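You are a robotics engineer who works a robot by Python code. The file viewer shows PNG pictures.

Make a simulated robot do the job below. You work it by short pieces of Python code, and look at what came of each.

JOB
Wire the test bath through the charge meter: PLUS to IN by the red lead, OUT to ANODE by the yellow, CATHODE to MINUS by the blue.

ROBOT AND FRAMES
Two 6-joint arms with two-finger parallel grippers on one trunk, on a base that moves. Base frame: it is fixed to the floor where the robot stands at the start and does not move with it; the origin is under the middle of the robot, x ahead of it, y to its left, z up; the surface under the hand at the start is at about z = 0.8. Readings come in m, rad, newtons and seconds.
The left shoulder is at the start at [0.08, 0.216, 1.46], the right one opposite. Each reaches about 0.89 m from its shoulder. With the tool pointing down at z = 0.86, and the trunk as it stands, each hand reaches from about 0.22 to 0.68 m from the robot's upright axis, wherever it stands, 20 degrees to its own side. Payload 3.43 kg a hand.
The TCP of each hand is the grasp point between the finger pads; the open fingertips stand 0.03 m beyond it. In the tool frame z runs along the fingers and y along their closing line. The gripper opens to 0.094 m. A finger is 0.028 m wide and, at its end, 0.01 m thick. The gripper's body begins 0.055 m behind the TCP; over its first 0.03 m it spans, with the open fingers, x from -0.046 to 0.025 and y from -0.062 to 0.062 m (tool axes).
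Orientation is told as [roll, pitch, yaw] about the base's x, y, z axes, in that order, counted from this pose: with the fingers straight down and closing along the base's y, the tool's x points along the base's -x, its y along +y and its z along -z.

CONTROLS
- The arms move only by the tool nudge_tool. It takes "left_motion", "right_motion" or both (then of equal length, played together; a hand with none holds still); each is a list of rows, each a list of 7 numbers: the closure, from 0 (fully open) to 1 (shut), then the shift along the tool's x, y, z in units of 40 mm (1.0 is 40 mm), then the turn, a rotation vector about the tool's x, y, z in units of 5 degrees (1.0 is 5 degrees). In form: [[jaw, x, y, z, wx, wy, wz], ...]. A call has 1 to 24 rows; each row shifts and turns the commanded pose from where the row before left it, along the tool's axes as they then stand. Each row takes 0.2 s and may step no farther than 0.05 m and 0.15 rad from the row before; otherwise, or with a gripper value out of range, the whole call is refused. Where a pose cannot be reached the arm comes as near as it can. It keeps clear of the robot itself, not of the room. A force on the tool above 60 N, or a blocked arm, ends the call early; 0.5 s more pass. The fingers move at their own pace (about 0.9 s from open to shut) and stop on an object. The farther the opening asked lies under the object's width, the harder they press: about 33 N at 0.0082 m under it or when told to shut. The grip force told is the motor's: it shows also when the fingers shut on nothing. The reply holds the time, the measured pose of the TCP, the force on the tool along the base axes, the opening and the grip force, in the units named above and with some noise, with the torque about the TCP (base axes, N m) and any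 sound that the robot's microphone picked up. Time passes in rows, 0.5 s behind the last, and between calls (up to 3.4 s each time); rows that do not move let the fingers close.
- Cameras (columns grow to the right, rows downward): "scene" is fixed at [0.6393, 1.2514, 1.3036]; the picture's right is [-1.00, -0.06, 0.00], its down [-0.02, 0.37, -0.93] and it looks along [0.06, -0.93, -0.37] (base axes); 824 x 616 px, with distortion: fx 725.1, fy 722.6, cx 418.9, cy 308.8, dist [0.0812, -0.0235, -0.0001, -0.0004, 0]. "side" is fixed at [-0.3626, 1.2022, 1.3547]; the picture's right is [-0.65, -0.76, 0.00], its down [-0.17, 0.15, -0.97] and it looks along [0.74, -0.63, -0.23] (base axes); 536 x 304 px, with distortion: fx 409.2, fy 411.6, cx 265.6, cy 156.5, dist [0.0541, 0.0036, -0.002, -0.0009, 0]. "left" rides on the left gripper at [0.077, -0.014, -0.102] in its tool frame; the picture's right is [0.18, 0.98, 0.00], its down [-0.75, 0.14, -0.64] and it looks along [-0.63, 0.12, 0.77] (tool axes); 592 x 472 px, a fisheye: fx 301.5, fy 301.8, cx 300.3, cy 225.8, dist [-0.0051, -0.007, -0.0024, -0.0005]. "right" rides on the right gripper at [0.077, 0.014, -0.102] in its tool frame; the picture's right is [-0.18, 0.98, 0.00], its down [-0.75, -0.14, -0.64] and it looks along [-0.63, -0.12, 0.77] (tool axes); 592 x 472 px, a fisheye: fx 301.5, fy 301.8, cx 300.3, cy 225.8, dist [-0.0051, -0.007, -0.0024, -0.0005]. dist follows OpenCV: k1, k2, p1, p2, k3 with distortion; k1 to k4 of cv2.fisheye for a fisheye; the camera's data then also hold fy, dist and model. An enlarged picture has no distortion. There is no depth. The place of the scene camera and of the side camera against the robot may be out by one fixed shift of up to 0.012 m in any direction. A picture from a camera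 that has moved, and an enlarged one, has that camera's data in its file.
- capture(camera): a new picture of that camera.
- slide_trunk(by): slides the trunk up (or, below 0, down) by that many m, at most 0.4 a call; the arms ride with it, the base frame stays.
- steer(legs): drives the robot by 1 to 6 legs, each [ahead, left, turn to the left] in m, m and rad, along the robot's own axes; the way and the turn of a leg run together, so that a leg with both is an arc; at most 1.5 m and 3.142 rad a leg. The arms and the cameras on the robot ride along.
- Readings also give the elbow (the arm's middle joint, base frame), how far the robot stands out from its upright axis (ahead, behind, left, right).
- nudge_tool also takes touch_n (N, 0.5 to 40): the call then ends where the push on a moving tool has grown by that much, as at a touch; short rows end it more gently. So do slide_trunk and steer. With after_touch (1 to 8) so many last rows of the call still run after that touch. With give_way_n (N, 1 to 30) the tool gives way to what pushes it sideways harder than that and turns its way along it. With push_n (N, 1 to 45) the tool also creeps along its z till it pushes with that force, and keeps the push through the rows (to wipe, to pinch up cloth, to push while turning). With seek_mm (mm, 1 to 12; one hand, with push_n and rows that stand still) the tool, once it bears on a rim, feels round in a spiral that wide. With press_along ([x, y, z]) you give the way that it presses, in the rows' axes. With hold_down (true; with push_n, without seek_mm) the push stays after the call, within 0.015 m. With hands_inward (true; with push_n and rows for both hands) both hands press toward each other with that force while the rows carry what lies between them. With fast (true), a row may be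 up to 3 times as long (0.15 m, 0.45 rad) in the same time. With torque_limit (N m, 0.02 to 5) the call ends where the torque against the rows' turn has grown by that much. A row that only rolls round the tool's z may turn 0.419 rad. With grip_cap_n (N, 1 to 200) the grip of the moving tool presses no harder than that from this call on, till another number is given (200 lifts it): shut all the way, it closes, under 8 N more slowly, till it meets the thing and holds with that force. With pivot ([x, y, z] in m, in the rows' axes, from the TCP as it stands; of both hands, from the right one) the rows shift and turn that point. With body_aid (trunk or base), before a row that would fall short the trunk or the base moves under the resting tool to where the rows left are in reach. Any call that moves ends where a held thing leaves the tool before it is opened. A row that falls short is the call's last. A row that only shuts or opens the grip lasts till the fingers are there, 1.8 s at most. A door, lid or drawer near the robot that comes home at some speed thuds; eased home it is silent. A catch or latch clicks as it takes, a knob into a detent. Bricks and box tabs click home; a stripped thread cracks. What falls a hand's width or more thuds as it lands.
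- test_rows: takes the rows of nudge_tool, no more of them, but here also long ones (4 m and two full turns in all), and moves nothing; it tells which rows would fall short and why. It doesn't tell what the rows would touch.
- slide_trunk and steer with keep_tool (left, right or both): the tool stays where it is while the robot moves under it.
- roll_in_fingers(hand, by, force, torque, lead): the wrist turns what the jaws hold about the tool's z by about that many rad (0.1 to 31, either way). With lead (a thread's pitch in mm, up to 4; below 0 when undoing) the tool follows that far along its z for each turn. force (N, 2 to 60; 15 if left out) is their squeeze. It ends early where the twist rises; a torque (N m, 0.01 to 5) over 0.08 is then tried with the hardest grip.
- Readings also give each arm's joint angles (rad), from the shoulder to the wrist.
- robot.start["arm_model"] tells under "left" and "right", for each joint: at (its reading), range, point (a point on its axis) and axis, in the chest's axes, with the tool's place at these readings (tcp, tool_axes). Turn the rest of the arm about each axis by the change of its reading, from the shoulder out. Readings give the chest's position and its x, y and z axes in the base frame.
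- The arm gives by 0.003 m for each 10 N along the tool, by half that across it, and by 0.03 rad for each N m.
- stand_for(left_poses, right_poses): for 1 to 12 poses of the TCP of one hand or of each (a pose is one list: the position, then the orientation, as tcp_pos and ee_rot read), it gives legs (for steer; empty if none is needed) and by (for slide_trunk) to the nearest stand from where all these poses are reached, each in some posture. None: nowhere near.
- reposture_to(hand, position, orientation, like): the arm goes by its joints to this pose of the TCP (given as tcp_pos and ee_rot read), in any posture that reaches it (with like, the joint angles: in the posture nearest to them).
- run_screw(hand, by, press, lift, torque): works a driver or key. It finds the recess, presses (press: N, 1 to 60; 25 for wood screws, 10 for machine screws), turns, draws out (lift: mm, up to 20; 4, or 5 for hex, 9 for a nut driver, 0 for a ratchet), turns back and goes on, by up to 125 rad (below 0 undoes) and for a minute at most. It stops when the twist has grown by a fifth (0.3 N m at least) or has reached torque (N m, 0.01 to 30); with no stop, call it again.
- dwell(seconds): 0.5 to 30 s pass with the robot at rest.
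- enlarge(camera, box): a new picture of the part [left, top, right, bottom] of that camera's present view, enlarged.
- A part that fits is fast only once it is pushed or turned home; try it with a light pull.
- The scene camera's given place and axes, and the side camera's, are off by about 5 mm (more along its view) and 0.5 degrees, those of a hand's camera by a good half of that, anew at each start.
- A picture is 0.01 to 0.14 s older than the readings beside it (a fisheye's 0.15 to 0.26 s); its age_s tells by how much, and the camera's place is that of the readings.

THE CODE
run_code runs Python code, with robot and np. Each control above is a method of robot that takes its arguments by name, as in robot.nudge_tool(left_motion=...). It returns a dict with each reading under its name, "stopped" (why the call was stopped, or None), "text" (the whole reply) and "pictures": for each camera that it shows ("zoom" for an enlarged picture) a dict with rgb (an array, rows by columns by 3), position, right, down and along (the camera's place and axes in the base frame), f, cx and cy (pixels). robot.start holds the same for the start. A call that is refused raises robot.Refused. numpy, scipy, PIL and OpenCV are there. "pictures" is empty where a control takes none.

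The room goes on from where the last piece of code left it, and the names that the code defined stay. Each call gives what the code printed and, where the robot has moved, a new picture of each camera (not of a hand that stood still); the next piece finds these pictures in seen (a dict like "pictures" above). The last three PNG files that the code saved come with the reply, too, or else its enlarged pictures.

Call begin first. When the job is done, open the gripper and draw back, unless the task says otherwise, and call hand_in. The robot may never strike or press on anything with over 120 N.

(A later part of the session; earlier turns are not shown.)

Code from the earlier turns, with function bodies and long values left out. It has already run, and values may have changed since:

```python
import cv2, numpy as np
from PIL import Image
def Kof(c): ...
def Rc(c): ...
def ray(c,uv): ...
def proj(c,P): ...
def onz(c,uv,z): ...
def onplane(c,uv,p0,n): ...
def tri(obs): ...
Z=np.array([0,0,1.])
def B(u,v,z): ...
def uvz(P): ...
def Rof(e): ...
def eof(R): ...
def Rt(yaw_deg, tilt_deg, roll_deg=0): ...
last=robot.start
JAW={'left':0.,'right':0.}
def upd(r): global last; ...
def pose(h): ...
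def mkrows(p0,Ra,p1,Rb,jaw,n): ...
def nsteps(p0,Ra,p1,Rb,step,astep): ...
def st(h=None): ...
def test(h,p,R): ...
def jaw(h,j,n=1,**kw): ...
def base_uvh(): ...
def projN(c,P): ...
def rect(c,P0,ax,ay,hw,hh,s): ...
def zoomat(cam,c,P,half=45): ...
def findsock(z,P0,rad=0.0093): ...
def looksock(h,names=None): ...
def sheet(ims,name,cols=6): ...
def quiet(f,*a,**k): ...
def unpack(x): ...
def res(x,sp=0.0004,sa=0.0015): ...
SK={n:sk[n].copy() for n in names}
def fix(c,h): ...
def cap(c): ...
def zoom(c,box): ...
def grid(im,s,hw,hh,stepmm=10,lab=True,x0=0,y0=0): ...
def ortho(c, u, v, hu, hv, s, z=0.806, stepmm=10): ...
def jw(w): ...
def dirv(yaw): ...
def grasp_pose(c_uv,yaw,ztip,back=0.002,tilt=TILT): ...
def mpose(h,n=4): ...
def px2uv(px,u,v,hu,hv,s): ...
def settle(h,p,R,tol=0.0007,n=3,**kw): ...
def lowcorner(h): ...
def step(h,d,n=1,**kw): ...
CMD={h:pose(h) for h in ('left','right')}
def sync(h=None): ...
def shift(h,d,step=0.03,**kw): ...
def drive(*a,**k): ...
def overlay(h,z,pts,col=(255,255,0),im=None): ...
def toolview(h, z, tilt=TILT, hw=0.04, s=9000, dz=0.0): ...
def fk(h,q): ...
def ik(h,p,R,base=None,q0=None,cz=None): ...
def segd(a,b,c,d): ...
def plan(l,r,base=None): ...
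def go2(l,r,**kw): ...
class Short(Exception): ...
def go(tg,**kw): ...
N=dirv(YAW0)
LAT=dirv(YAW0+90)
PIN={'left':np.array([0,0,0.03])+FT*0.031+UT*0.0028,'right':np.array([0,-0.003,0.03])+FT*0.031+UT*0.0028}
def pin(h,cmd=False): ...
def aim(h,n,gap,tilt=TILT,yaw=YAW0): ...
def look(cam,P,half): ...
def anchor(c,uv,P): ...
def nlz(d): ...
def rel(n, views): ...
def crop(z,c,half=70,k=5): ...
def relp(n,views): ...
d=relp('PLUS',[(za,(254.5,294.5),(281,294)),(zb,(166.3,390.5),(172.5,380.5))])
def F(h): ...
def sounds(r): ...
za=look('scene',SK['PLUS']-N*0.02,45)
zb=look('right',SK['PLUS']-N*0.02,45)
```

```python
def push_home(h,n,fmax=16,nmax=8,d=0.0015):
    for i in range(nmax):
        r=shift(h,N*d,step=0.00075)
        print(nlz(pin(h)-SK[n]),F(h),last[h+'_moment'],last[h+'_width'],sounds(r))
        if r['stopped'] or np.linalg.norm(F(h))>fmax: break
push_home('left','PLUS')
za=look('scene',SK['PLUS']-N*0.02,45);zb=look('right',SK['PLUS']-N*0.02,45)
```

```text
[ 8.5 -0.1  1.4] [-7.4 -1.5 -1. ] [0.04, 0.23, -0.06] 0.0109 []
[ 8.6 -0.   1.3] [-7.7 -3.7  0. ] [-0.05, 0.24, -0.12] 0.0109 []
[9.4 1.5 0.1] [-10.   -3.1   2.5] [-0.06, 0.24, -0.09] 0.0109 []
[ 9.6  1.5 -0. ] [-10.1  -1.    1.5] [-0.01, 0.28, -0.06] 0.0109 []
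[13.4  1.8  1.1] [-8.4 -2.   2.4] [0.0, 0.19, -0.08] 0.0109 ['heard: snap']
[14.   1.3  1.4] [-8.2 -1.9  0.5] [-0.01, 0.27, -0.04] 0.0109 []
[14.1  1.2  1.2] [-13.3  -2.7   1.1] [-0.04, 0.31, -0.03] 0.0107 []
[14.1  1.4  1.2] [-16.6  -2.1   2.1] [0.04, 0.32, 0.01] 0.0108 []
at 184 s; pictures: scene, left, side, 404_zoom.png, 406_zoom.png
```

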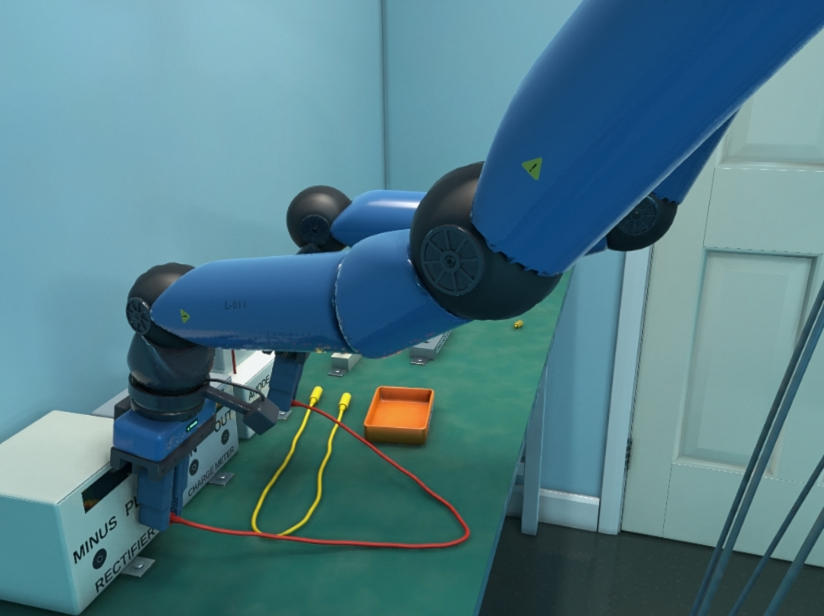

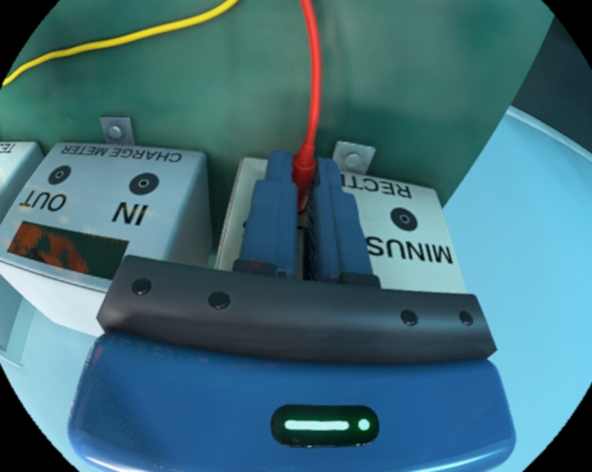

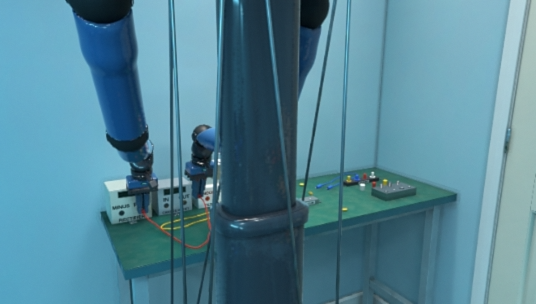

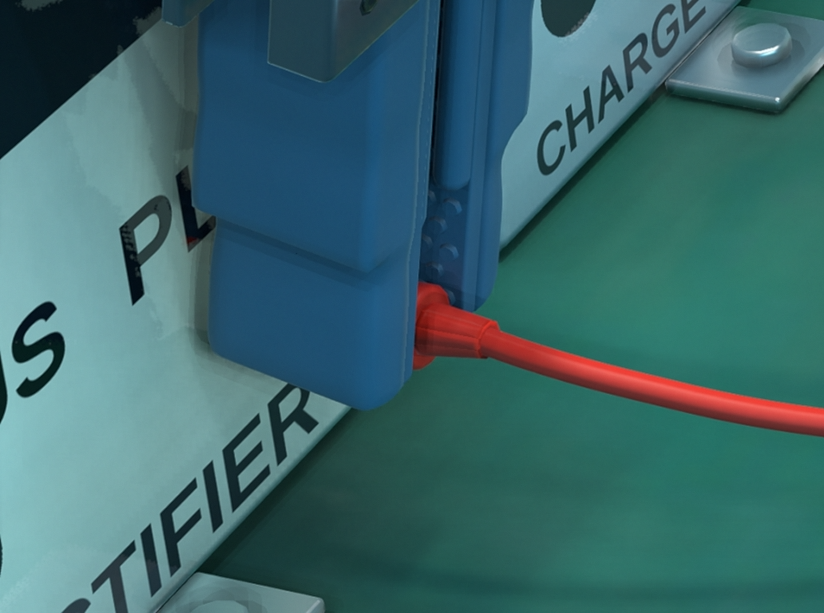

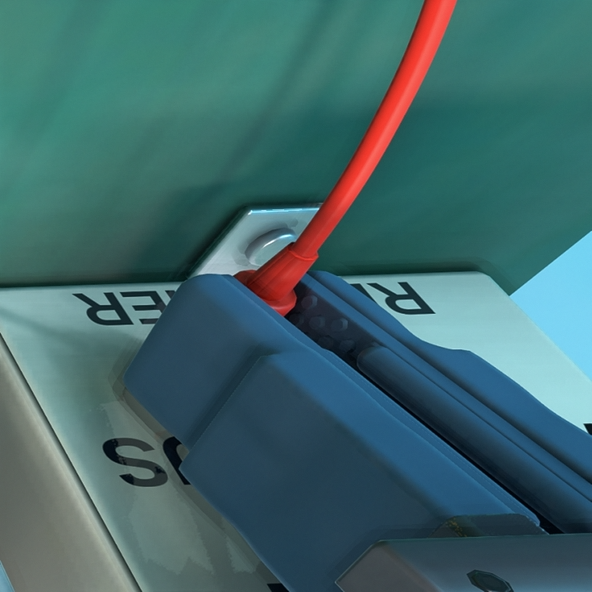

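```python
def finish(h,n):
    for i in range(12):
        shift(h,-N*0.001);print('back',nlz(pin(h)-SK[n]),F(h))
        if F(h)[0]>2.2: break
    for i in range(6):
        shift(h,N*0.001);print('fwd',nlz(pin(h)-SK[n]),F(h))
        if F(h)[0]<-2: break
    jaw(h,jw(0.026));jaw(h,jw(0.026),2);print('open',F(h),last[h+'_width'])
    shift(h,Z*0.03-N*0.008,step=0.005);print(F(h))
finish('left','PLUS')
go2((0.72,0.95,0.90,-10,15,0),None,step=0.01) if False else None
shift('left',Z*0.03-N*0.03,step=0.01)
go2((0.72,0.96,0.93,-15,15,0),None,step=0.015);st()
za=look('scene',SK['PLUS']-N*0.02,45);zb=look('right',SK['PLUS']-N*0.02,45)
```

```text
back [14.   1.4  1.2] [-12.3  -3.2   1.8]
back [14.1  1.3  1.3] [-13.   -3.1   1.2]
back [14.1  1.3  1.4] [-10.9  -3.5   1. ]
back [14.1  1.3  1.3] [-7.8 -3.3  0.1]
back [14.1  1.2  1.4] [-6.5 -2.4 -0.8]
back [14.1  1.2  1.3] [-4.3 -2.6 -0.6]
back [14.1  1.4  1.3] [-2.2 -2.7 -0.4]
back [14.   1.2  1.3] [-2.5 -2.4 -1.6]
back [14.   1.2  1.3] [ 2.5 -2.3 -2.8]
fwd [13.9  1.3  1.3] [ 0.7 -1.7 -1.3]
fwd [13.9  1.3  1.3] [-0.1 -2.8 -1.8]
fwd [14.   1.3  1.2] [-1.9 -1.5 -1.8]
fwd [14.   1.3  1.4] [-5.5 -1.5 -1.2]
open [ 0.3  0.5 -0.5] 0.0258
[-0.6 -0.   0. ]
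left uvz [0.7213 0.9587 0.9311] rpy [ -0.2 -14.8 -15. ] F [0.1, -0.2, -0.2] w 0.0258 g 0.2 q [-0.024, 0.258, 0.0, 1.463, 0.061, -1.47, -0.234] elb [0.35 0.98 1.12]
right uvz [0.7201 0.6558 0.8997] rpy [ -0.3 -15.4   9.9] F [-0.6, 0.2, -0.3] w 0.011 g 32.8 q [-0.211, 0.279, 0.0, 1.335, -0.016, -1.346, 0.038] elb [0.36 0.58 1.12]
base uv [0.1426 0.7685] hd 0.1 chest z 1.4591 out [0.611, 0.398, 0.378, 0.363] t 196.9
at 197 s; pictures: scene, left, side, 427_zoom.png, 429_zoom.png
```

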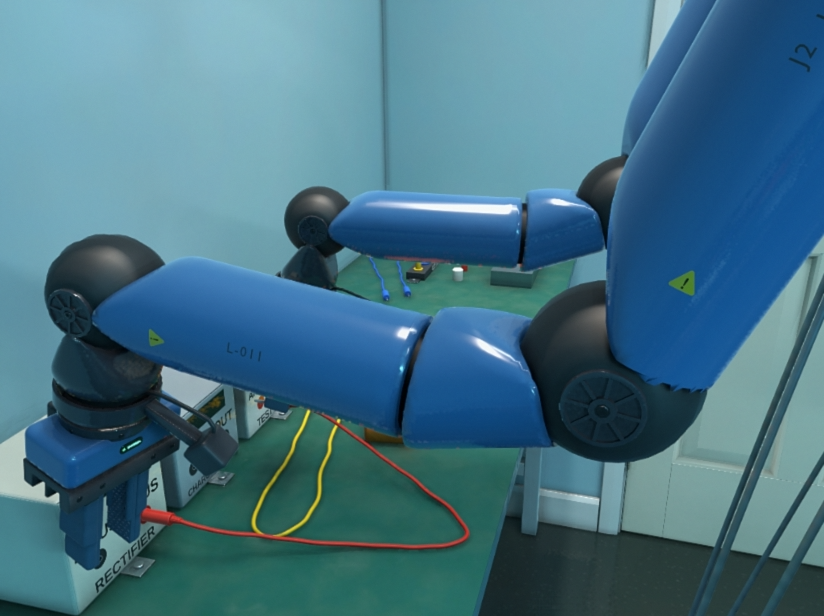

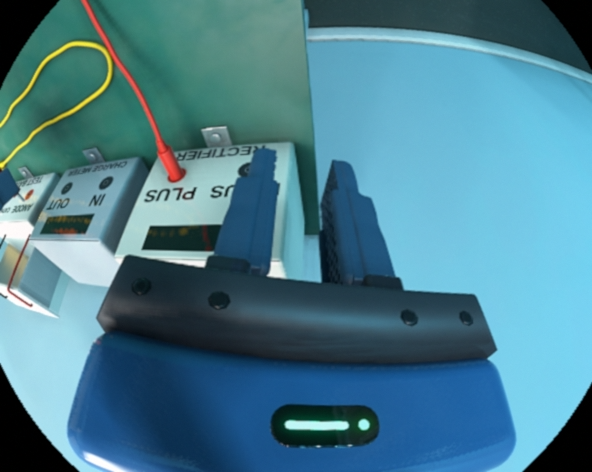

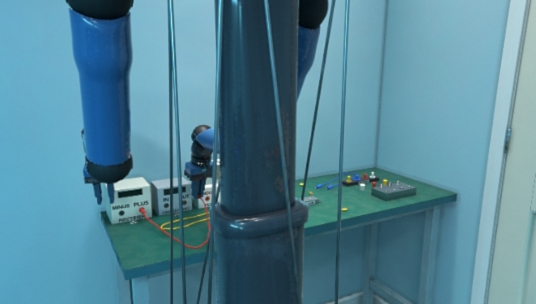

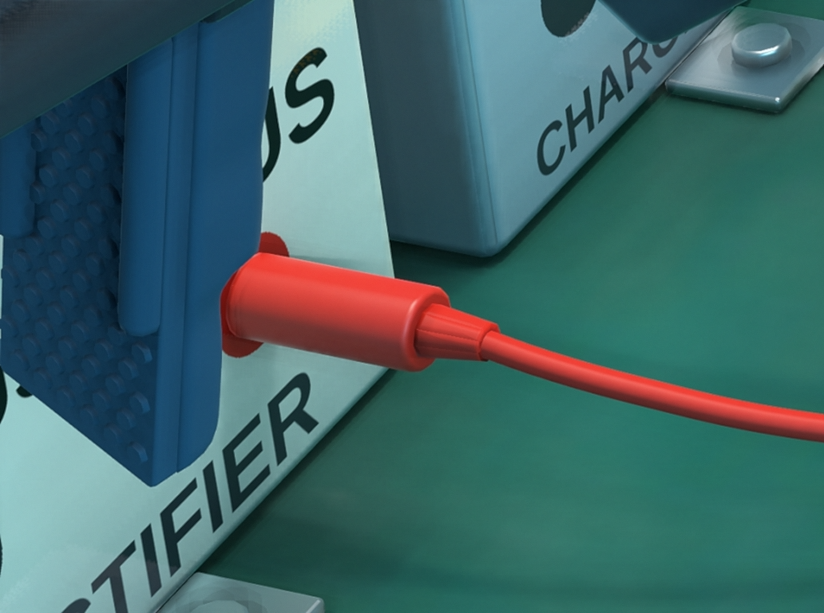

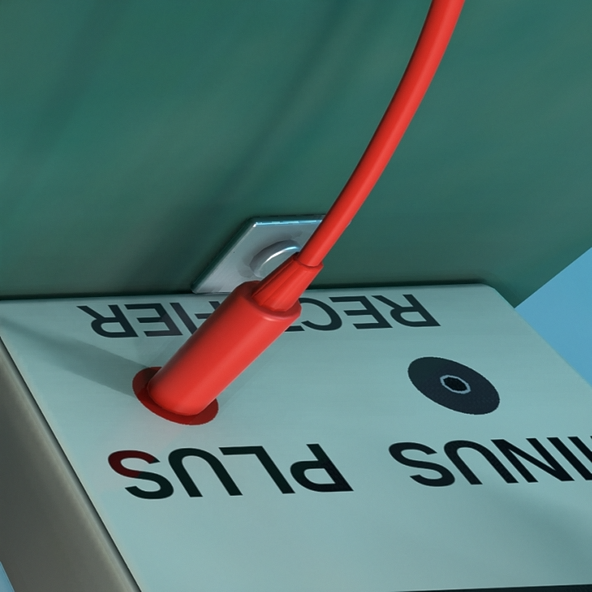

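```python
p,R=aim('right','IN',0.02)
go({'right':(p+Z*0.01,R)},step=0.008)
go({'right':aim('right','IN',0.007)},step=0.003);upd(robot.dwell(seconds=0.5));st('right');print(nlz(pin('right')-SK['IN']))
P=SK['IN']-N*0.02
za=look('left',P,45)
plan((0.70,0.955,0.885,-25,40,0),(*uvz(pose('right')[0]),0,12,0))
go2((0.70,0.96,0.89,-25,40,0),None,step=0.01,astep=0.06);upd(robot.dwell(seconds=0.5))
zb=look('left',P,45);zc=look('scene',P,45)
for z in (za,zb,zc): print(uvz(z['position']),proj(z,SK['IN']),proj(z,pin('right')))
```

```text
right uvz [0.7412 0.7567 0.8621] rpy [ -0.1 -12.3   0.7] F [-0.2, 0.6, -0.6] w 0.011 g 32.6 q [-0.407, 0.524, 0.0, 0.841, -0.093, -1.166, 0.424] elb [0.42 0.64 1.16]
[-5.8  0.4 -0.6]
left q[ 0.07  0.02  0.    1.49  0.41 -0.92 -0.66] margin 1.08 err 0.000 | right q[-0.4   0.53  0.    0.83 -0.09 -1.17  0.43] margin 0.80 err 0.000 gap 0.102
[0.6198 0.9704 1.0102] [412.5526 389.6691] [398.5712 370.9437]
[0.5823 0.9971 0.918 ] [423.6688 361.1399] [403.4948 348.7414]
[0.3509 1.3607 1.3036] [301.2974 290.2624] [331.5286 300.0171]
at 205 s; pictures: scene, right, left, side, 435_zoom.png, 439_zoom.png, 441_zoom.png
```

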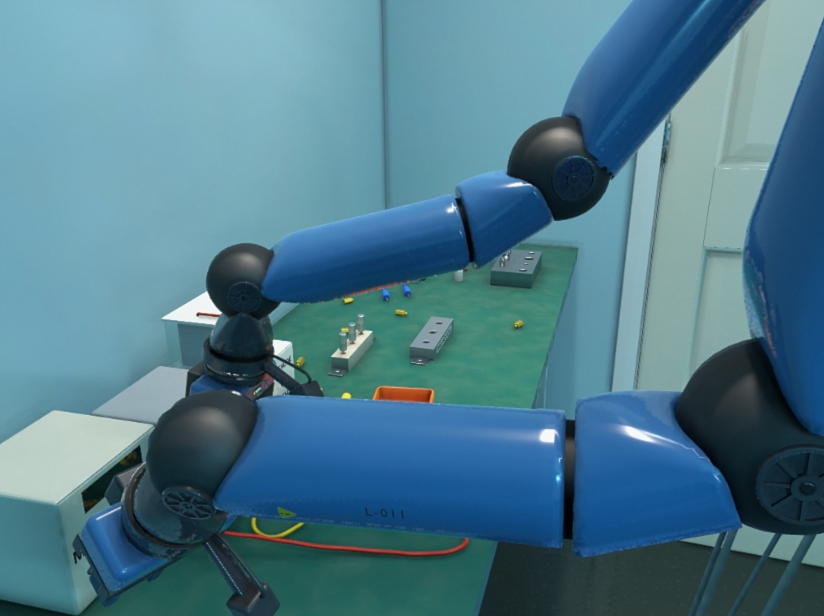

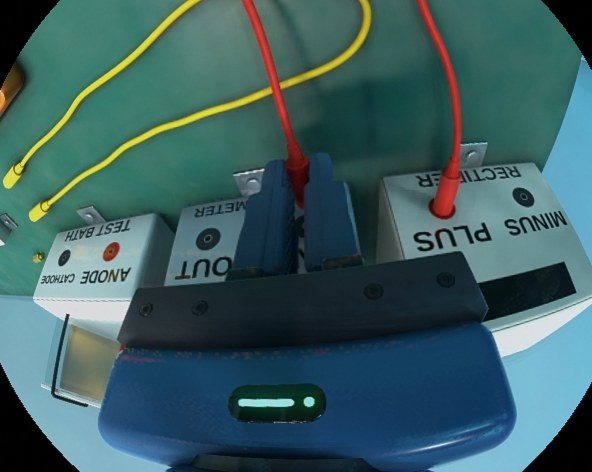

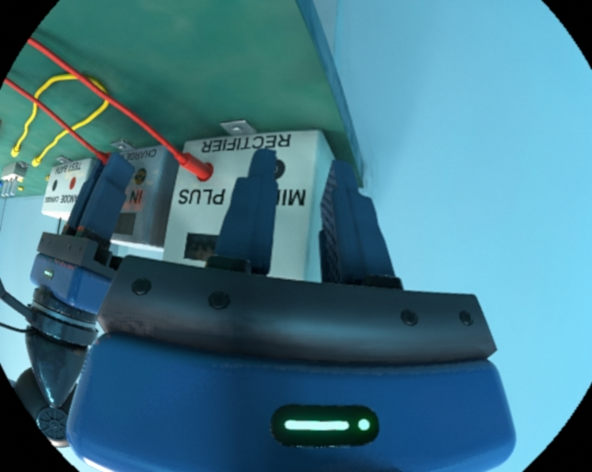

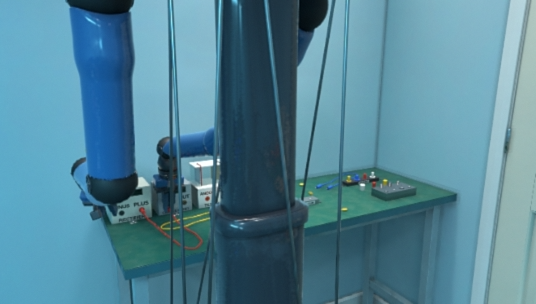

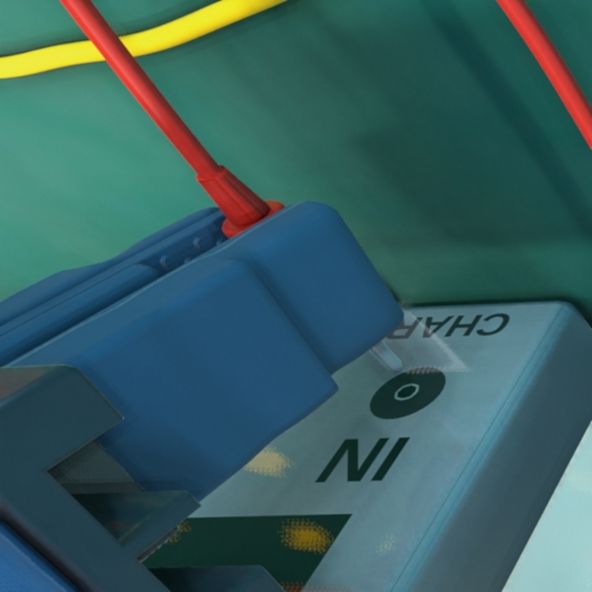

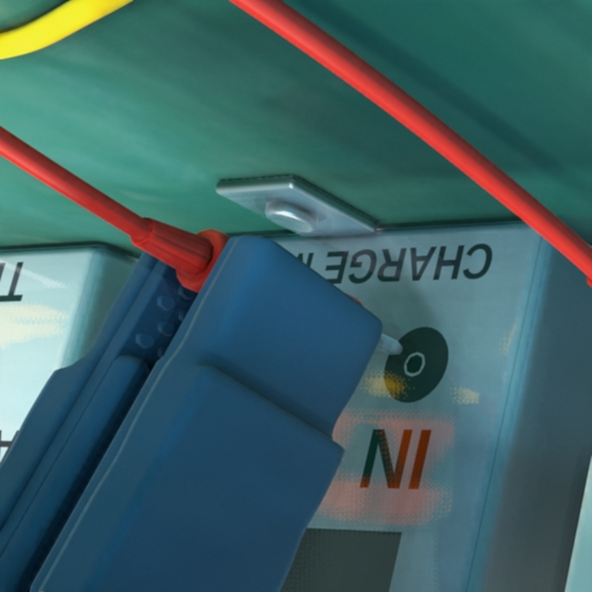

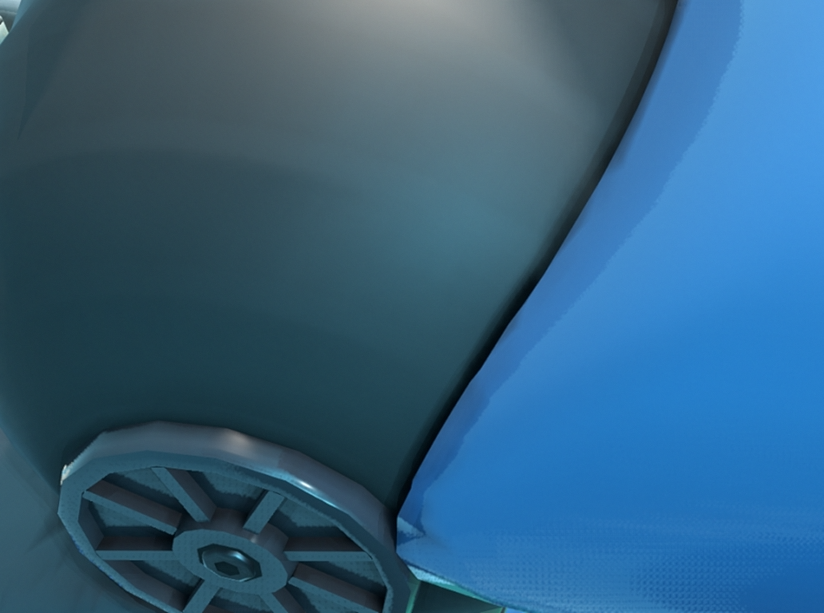

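```python
sheet([crop(za,(400,375),50,7),crop(zb,(405,355),50,7)],'c.png')
a,b=rel('IN',[(za,(406.5,392.5),(395,364),(209,172)),(zb,(415,364),(396,347),(141,232))])
```

```text
ball [-8.9  4.  -0.4] [0.27 0.27] boot [-61.3   3.6  -0.8] [0.08 0.08] len 52.3 yaw 0.5 pitch 0.4
at 205 s; pictures: c.png
```

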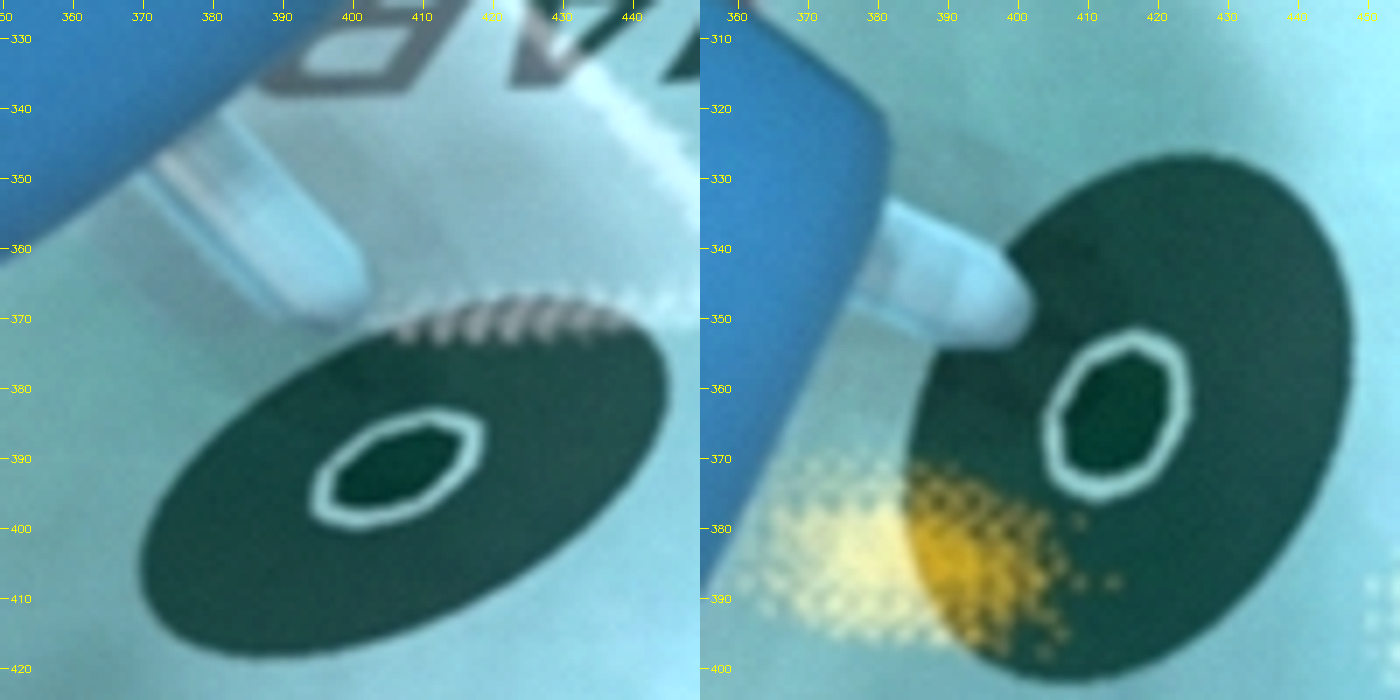

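```python
d=relp('IN',[(za,(406.4,391.4),(395,363.5)),(zb,(414.2,363.7),(394.5,346.8))])
def sockerr(h,ns):
    c=cap(h)
    for n in ns:
        z=zoomat(h,c,SK[n])
        if z is None: continue
        P,s_,good,r_,im=findsock(z,SK[n]);print(h,n,nlz(P-SK[n]),round(s_,2),round(good,2),round(r_*1000,2))
sockerr('right',['MINUS','OUT','ANODE','CATH'])
z=zoom('right',[240,110,360,230]);p,R=pose('right')
c=pin('right')-N*0.029
Image.fromarray(grid(rect(z,c,-LAT,-N,0.04,0.04,9000),9000,.04,.04,5)).save('o2.png');print(nlz(pin('right')-SK['IN']))
```

```text
ball [-8.8  3.7 -0.5] [0.17 0.17]
right MINUS [-0.  -1.2  0.8] 0.96 1.0 9.13
right OUT [-0.  -0.6  0.7] 0.95 1.0 9.02
right ANODE [-0.  -0.   0.6] 0.92 1.0 8.97
right CATH [0.  0.7 0.6] 0.93 1.0 8.92
[-5.8  0.4 -0.6]
at 205 s; pictures: o2.png
```

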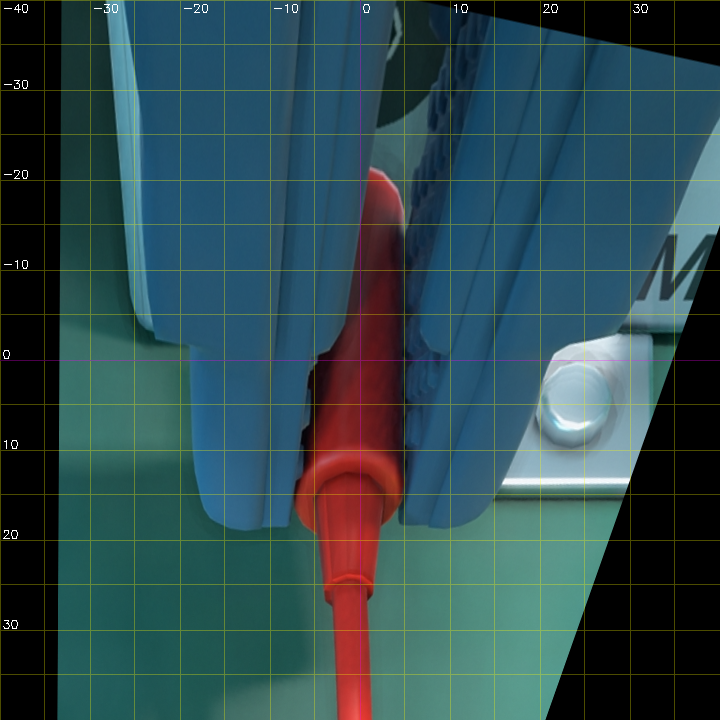

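```python
shift('right',-LAT*0.003+Z*0.0005+N*0.003,step=0.002);upd(robot.dwell(seconds=0.5));print(nlz(pin('right')-SK['IN']))
zb=look('left',P,45)
go2((0.72,0.96,0.93,-15,15,0),None,step=0.01,astep=0.06);upd(robot.dwell(seconds=0.5))
za=look('left',P,45);zc=look('scene',P,45)
sheet([crop(za,(400,380),50,7),crop(zb,(405,355),50,7)],'c.png')
```

```text
[-3.4 -1.5  1. ]
at 209 s; pictures: scene, right, left, side, c.png
```

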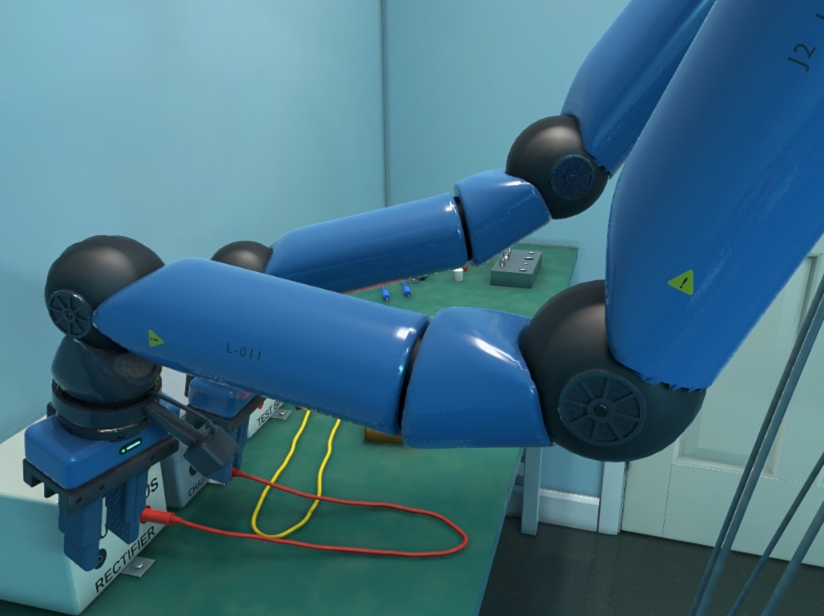

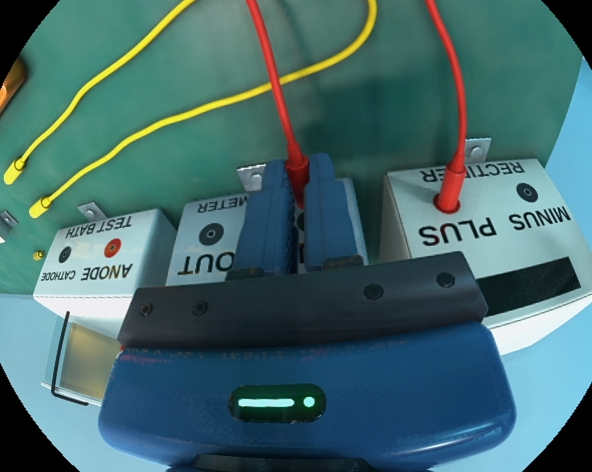

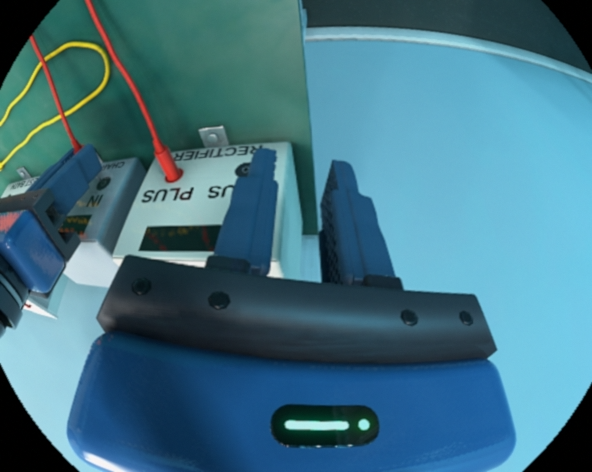

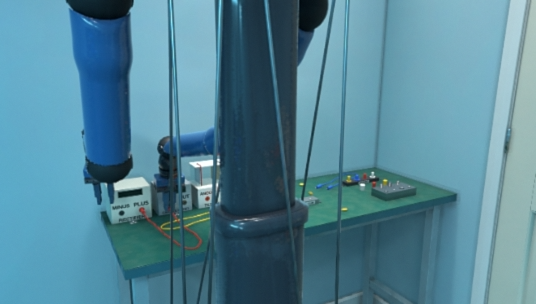

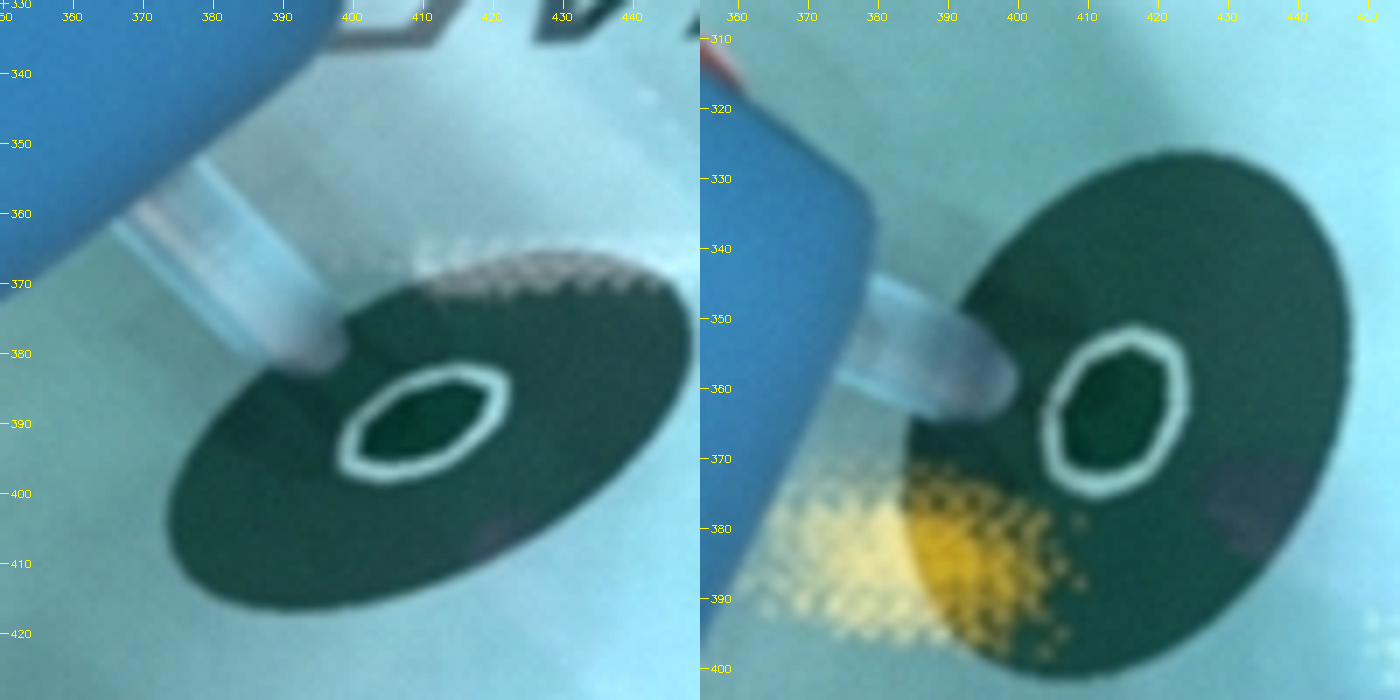

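```python
d=relp('IN',[(za,(410.2,390),(391.7,375.5)),(zb,(414,363.4),(392.2,357.2))])
def enter(h,n,d,dist=None):
    shift(h,-LAT*(d@LAT)*0.8-Z*d[2]*0.8)
    tot=-(d@N)+0.005
    k=int(np.ceil(tot/0.003))
    for i in range(k):
        r=shift(h,N*tot/k,step=0.001,touch_n=10)
        print(nlz(pin(h)-SK[n]),F(h),last[h+'_moment'],sounds(r))
        if r['stopped'] or np.linalg.norm(F(h))>9: break
if abs(d@LAT)<0.002 and abs(d[2])<0.002: enter('right','IN',d)
za=look('left',P,45)
```

```text
ball [-5.7  0.1  0.8] [0.12 0.12]
[-0.6 -2.7  0.8] [-0.6 -0.   0. ] [-0.02, 0.0, -0.03] []
[ 0.9 -2.7  0.8] [-0.5  0.5  0.3] [-0.01, 0.05, -0.03] []
[ 3.9 -2.4  0.2] [-1.   2.9 -0.2] [0.09, 0.01, 0.04] []
[ 5.  -2.6 -0.1] [-4.2  0.8 -0.7] [0.09, 0.1, 0.0] []
at 213 s; pictures: scene, right, side, 466_zoom.png
```

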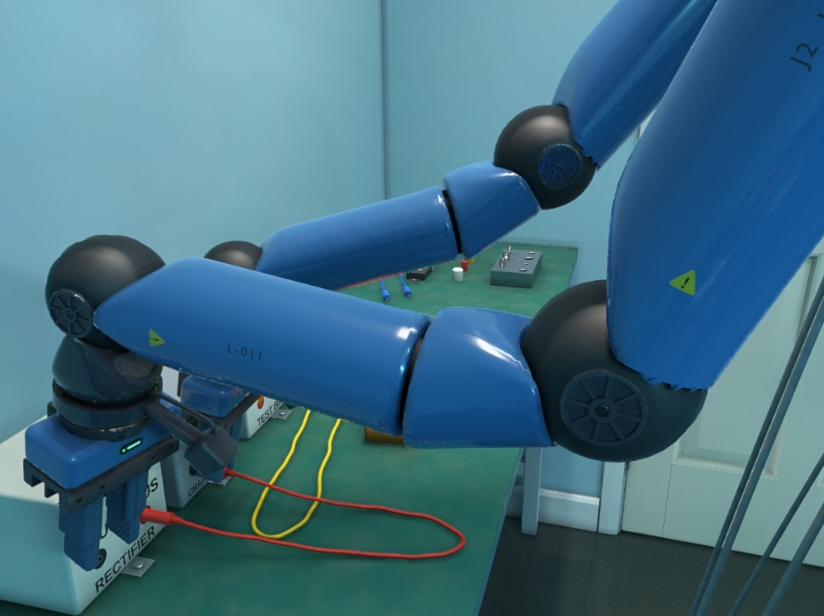

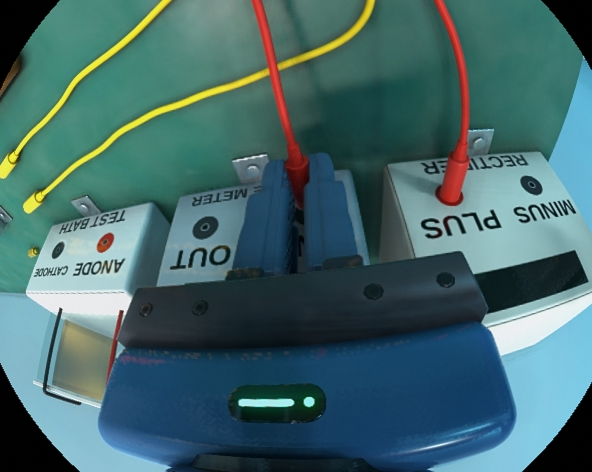

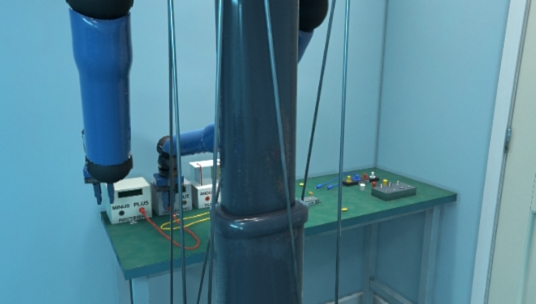

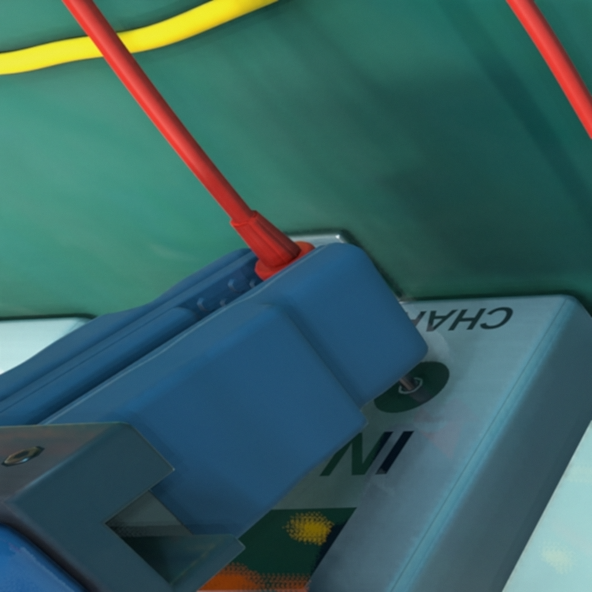

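```python
push_home('right','IN',nmax=14)
za=look('left',P,45)
```

```text
[ 7.9 -2.2  1.1] [-2.5  1.4 -0.1] [0.07, 0.08, 0.04] 0.011 []
[ 9.1 -1.2  0.7] [-4.8  1.6  0.8] [0.03, 0.09, 0.04] 0.011 []
[ 9.9 -1.9  0.3] [-5.8  1.5  1.1] [0.05, 0.12, 0.07] 0.011 []
[10.3 -1.9  0.3] [-6.9  2.2  1.5] [0.06, 0.14, 0.11] 0.011 []
[10.3 -2.2  0.5] [-9.   1.9  3.2] [0.08, 0.15, 0.05] 0.011 []
[11.8 -2.5  0. ] [-11.4   1.4   2.9] [0.09, 0.16, 0.01] 0.011 []
[14.  -0.6  1.1] [-8.4  0.9  2.7] [0.09, 0.18, 0.01] 0.011 ['heard: snap']
[14.  -2.   0.1] [-8.4  0.6  0.1] [0.1, 0.19, 0.06] 0.011 []
[14.3 -1.9  0.1] [-11.7   1.9   1.2] [0.07, 0.29, 0.04] 0.011 []
[14.3 -1.9 -0. ] [-15.2   3.1   3.1] [0.12, 0.31, 0.02] 0.011 []
note: resync right [-7.2  0.9  0.4]
[15.6 -2.6  0. ] [-33.    3.    8.6] [0.2, 0.44, 0.11] 0.011 []
at 223 s; pictures: scene, right, left, side, 480_zoom.png
```

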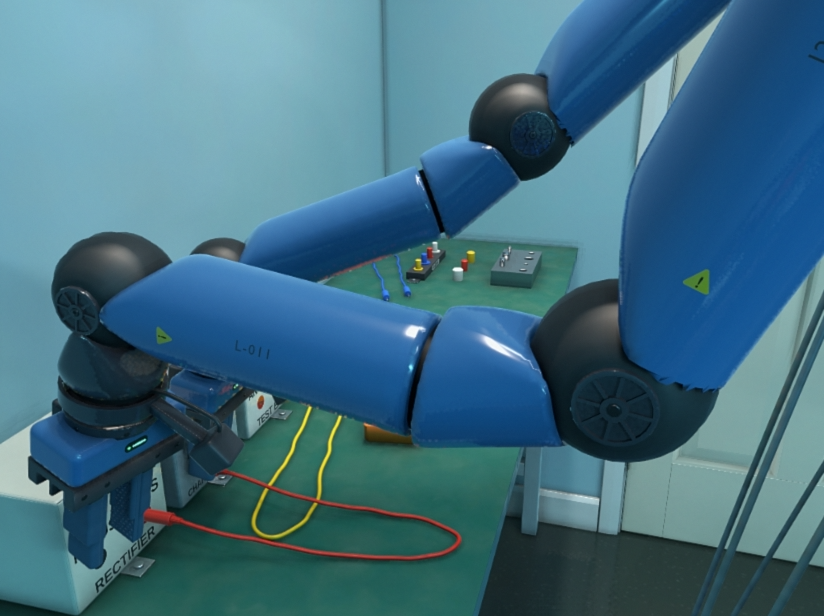

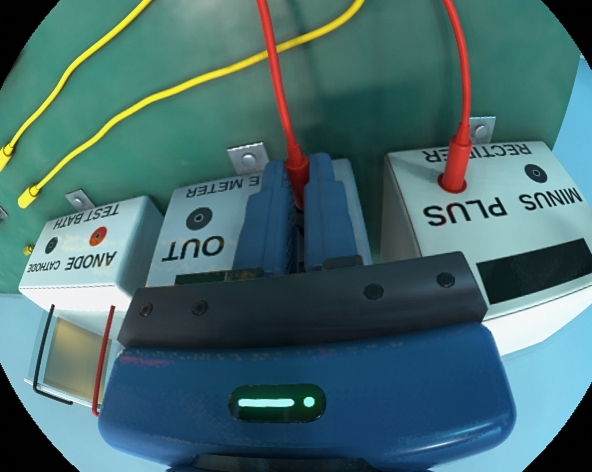

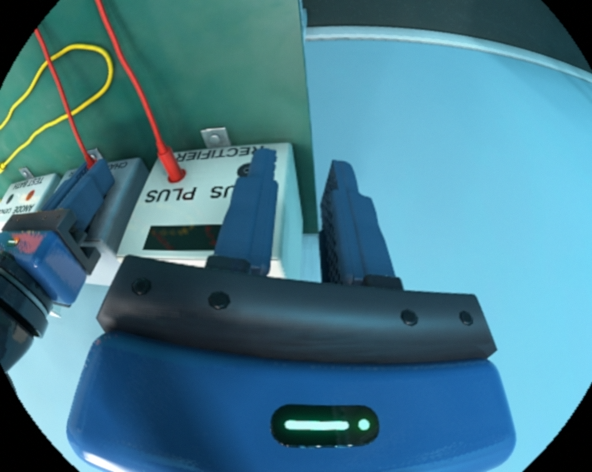

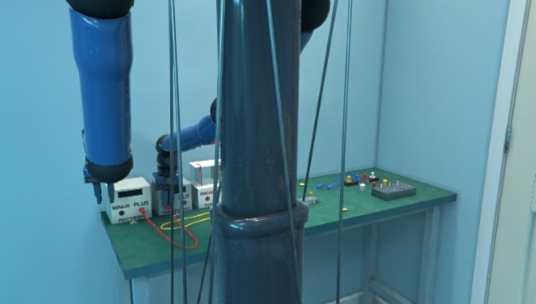

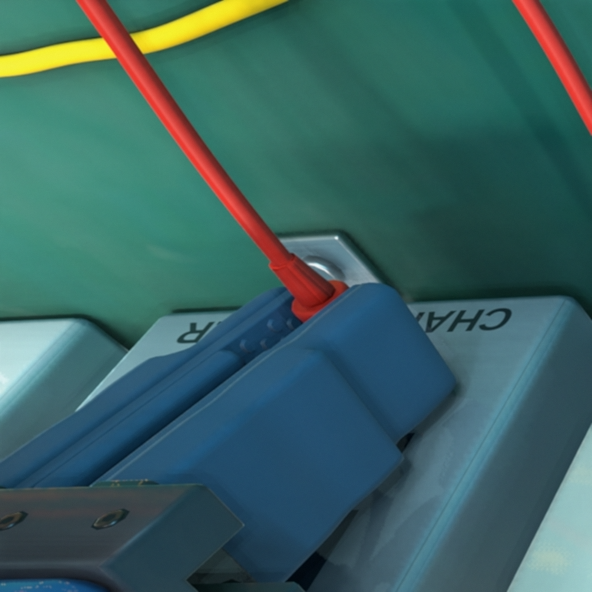

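```python
def shift(h,d,step=0.03,**kw):
    p,R=CMD[h];d=np.array(d,float);n=int(max(1,np.ceil(np.linalg.norm(d)/step-1e-9)))
    row=[JAW[h]]+list(map(float,R.T@d/n/0.04))+[0,0,0]
    for i in range(0,n,24):
        r=upd(robot.nudge_tool(**{h+'_motion':[row]*min(24,n-i)},**kw))
        if r['stopped']: print('STOP:',r['stopped']);sync(h);return r
    CMD[h]=(p+d,R);return r
def finish(h,n):
    for i in range(22):
        shift(h,-N*(0.002 if F(h)[0]<-8 else 0.001));print('back',nlz(pin(h)-SK[n]),F(h))
        if F(h)[0]>2.0: break
    for i in range(6):
        shift(h,N*0.001);print('fwd',nlz(pin(h)-SK[n]),F(h))
        if F(h)[0]<-2: break
    jaw(h,jw(0.026));jaw(h,jw(0.026),2);print('open',F(h),last[h+'_width'],nlz(pose(h)[0]-CMD[h][0]))
    shift(h,Z*0.03-N*0.008,step=0.005);print(F(h))
    shift(h,Z*0.03-N*0.03,step=0.01);sync(h)
finish('right','IN');st()
za=look('left',P,45)
```

```text
back [15.7 -2.6 -0. ] [-30.6   4.8   8.5]
back [15.7 -2.6  0.1] [-25.3   4.    6.5]
back [15.6 -2.7  0. ] [-23.4   4.    7.1]
back [15.6 -2.6  0. ] [-17.7   4.2   4.7]
back [15.7 -2.6  0.3] [-12.5   3.    2.6]
back [15.7 -2.7  0.3] [-11.3   1.8   3.3]
back [14.9 -2.7 -0.5] [-5.   3.4  0.4]
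back [14.8 -2.6 -0.5] [-3.6  2.9  0.1]
back [14.8 -2.7 -0.4] [-2.6  2.1  1.8]
back [14.8 -2.7 -0.5] [ 0.1  2.7 -0.4]
back [14.7 -2.8 -0.4] [0.9 2.6 0. ]
back [14.8 -2.8 -0.4] [ 4.4  1.9 -1.5]
fwd [14.7 -2.7 -0.4] [ 4.3  2.  -1.8]
fwd [14.8 -2.8 -0.4] [ 3.6  2.8 -3. ]
fwd [14.8 -2.8 -0.4] [ 1.   2.9 -1.1]
fwd [14.7 -2.7 -0.4] [-0.3  3.6 -1.1]
fwd [14.8 -2.7 -0.3] [-3.6  3.7  0.3]
open [ 0.1 -0.5  0.1] 0.0258 [5.7 1.1 0.3]
[ 0.6  0.5 -0.1]
left uvz [0.7222 0.9587 0.929 ] rpy [  0.2 -14.8 -15. ] F [-0.4, -0.3, 0.9] w 0.0258 g 0.0 q [-0.026, 0.26, 0.0, 1.457, 0.056, -1.464, -0.232] elb [0.35 0.98 1.12]
right uvz [0.725  0.7532 0.9212] rpy [  0.3 -12.7   0.1] F [0.4, 0.4, 0.2] w 0.0258 g 0.3 q [-0.41, 0.417, 0.0, 1.203, -0.084, -1.415, 0.412] elb [0.39 0.62 1.14]
base uv [0.1425 0.7685] hd 0.1 chest z 1.4604 out [0.615, 0.398, 0.378, 0.363] t 235.6
at 236 s; pictures: scene, right, left, side, 504_zoom.png
```

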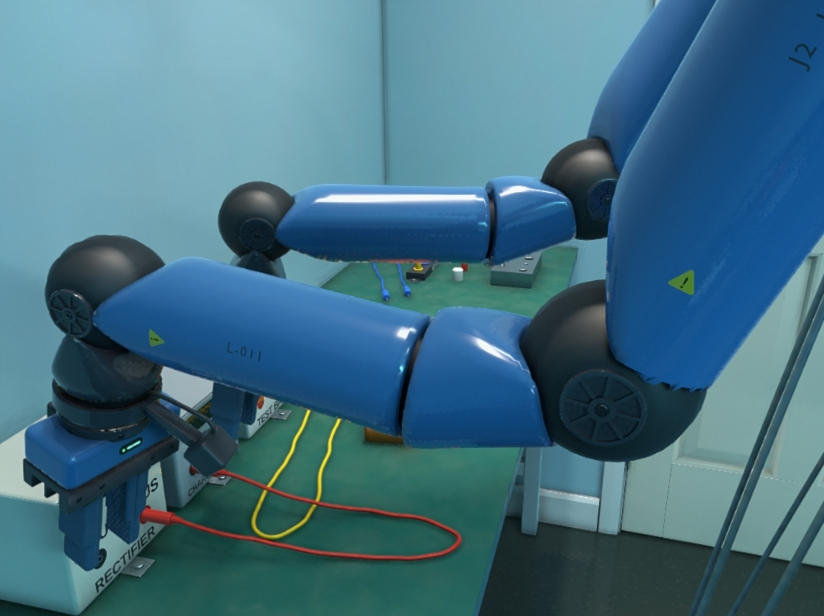

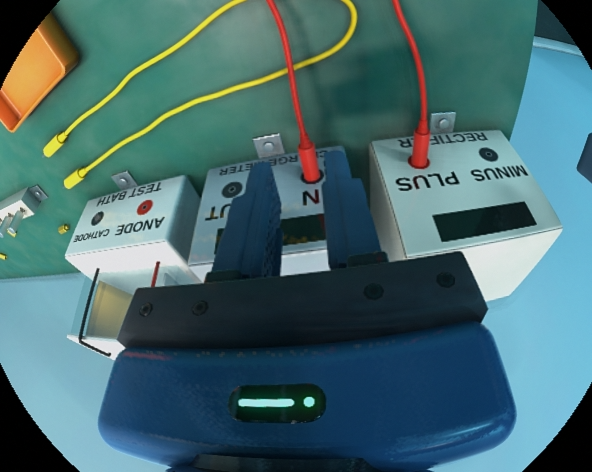

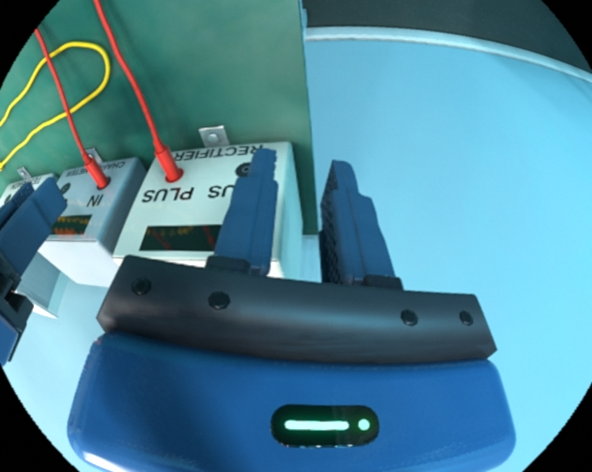

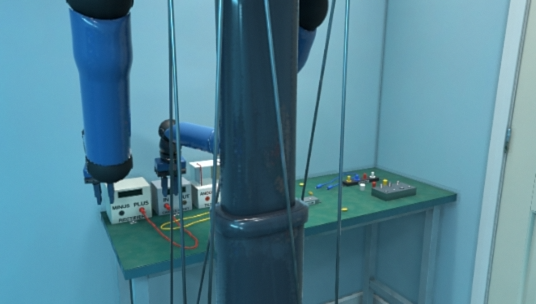

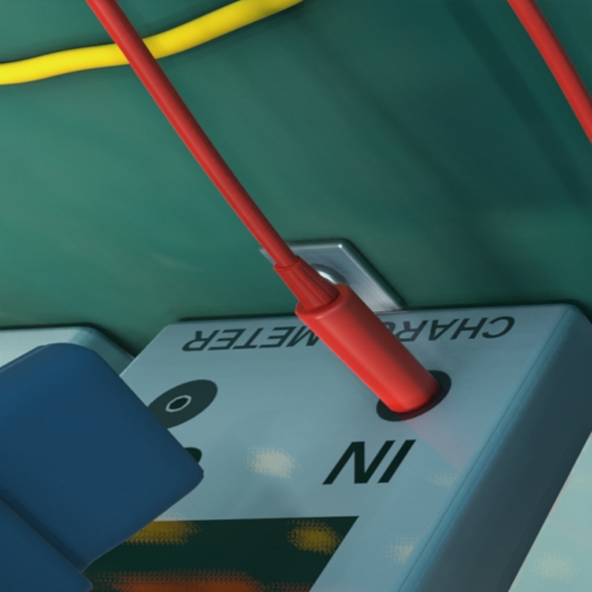

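```python
PIN['right'][1]=-0.0005
go2((0.66,0.96,1.0,-15,20,0),(0.67,0.66,1.0,0,15,0),step=0.02)
plan((0.66,0.96,1.0,-15,20,0),(0.69,0.52,0.96,-90,12,0))
go2(None,(0.68,0.52,0.96,-90,12,0),step=0.02);upd(robot.dwell(seconds=0.5));st()
cr=cap('right');zr=zoomat('right',cr,B(0.73,0.50,0.806),85)
Image.fromarray(ortho(zr,0.73,0.50,0.07,0.07,6000,z=0.807)).save('o2.png')
```

```text
left q[-0.02  0.07  0.    1.9   0.08 -1.63 -0.23] margin 0.37 err 0.000 | right q[-0.02  0.32 -0.    1.47 -0.21 -1.79  1.54] margin 0.22 err 0.000 gap 0.260
left uvz [0.661  0.958  1.0002] rpy [  0.1 -19.8 -14.9] F [0.4, 0.0, 0.0] w 0.0258 g 0.1 q [-0.019, 0.077, 0.0, 1.899, 0.082, -1.639, -0.222] elb [0.29 0.98 1.1 ]
right uvz [0.6818 0.5199 0.9611] rpy [  0.2 -12.  -90. ] F [0.1, 0.4, -0.4] w 0.0258 g 0.0 q [-0.021, 0.295, 0.0, 1.515, -0.215, -1.806, 1.539] elb [0.36 0.56 1.12]
base uv [0.1426 0.7685] hd 0.1 chest z 1.4604 out [0.587, 0.398, 0.378, 0.363] t 241.7
at 242 s; pictures: scene, right, left, side, o2.png
```

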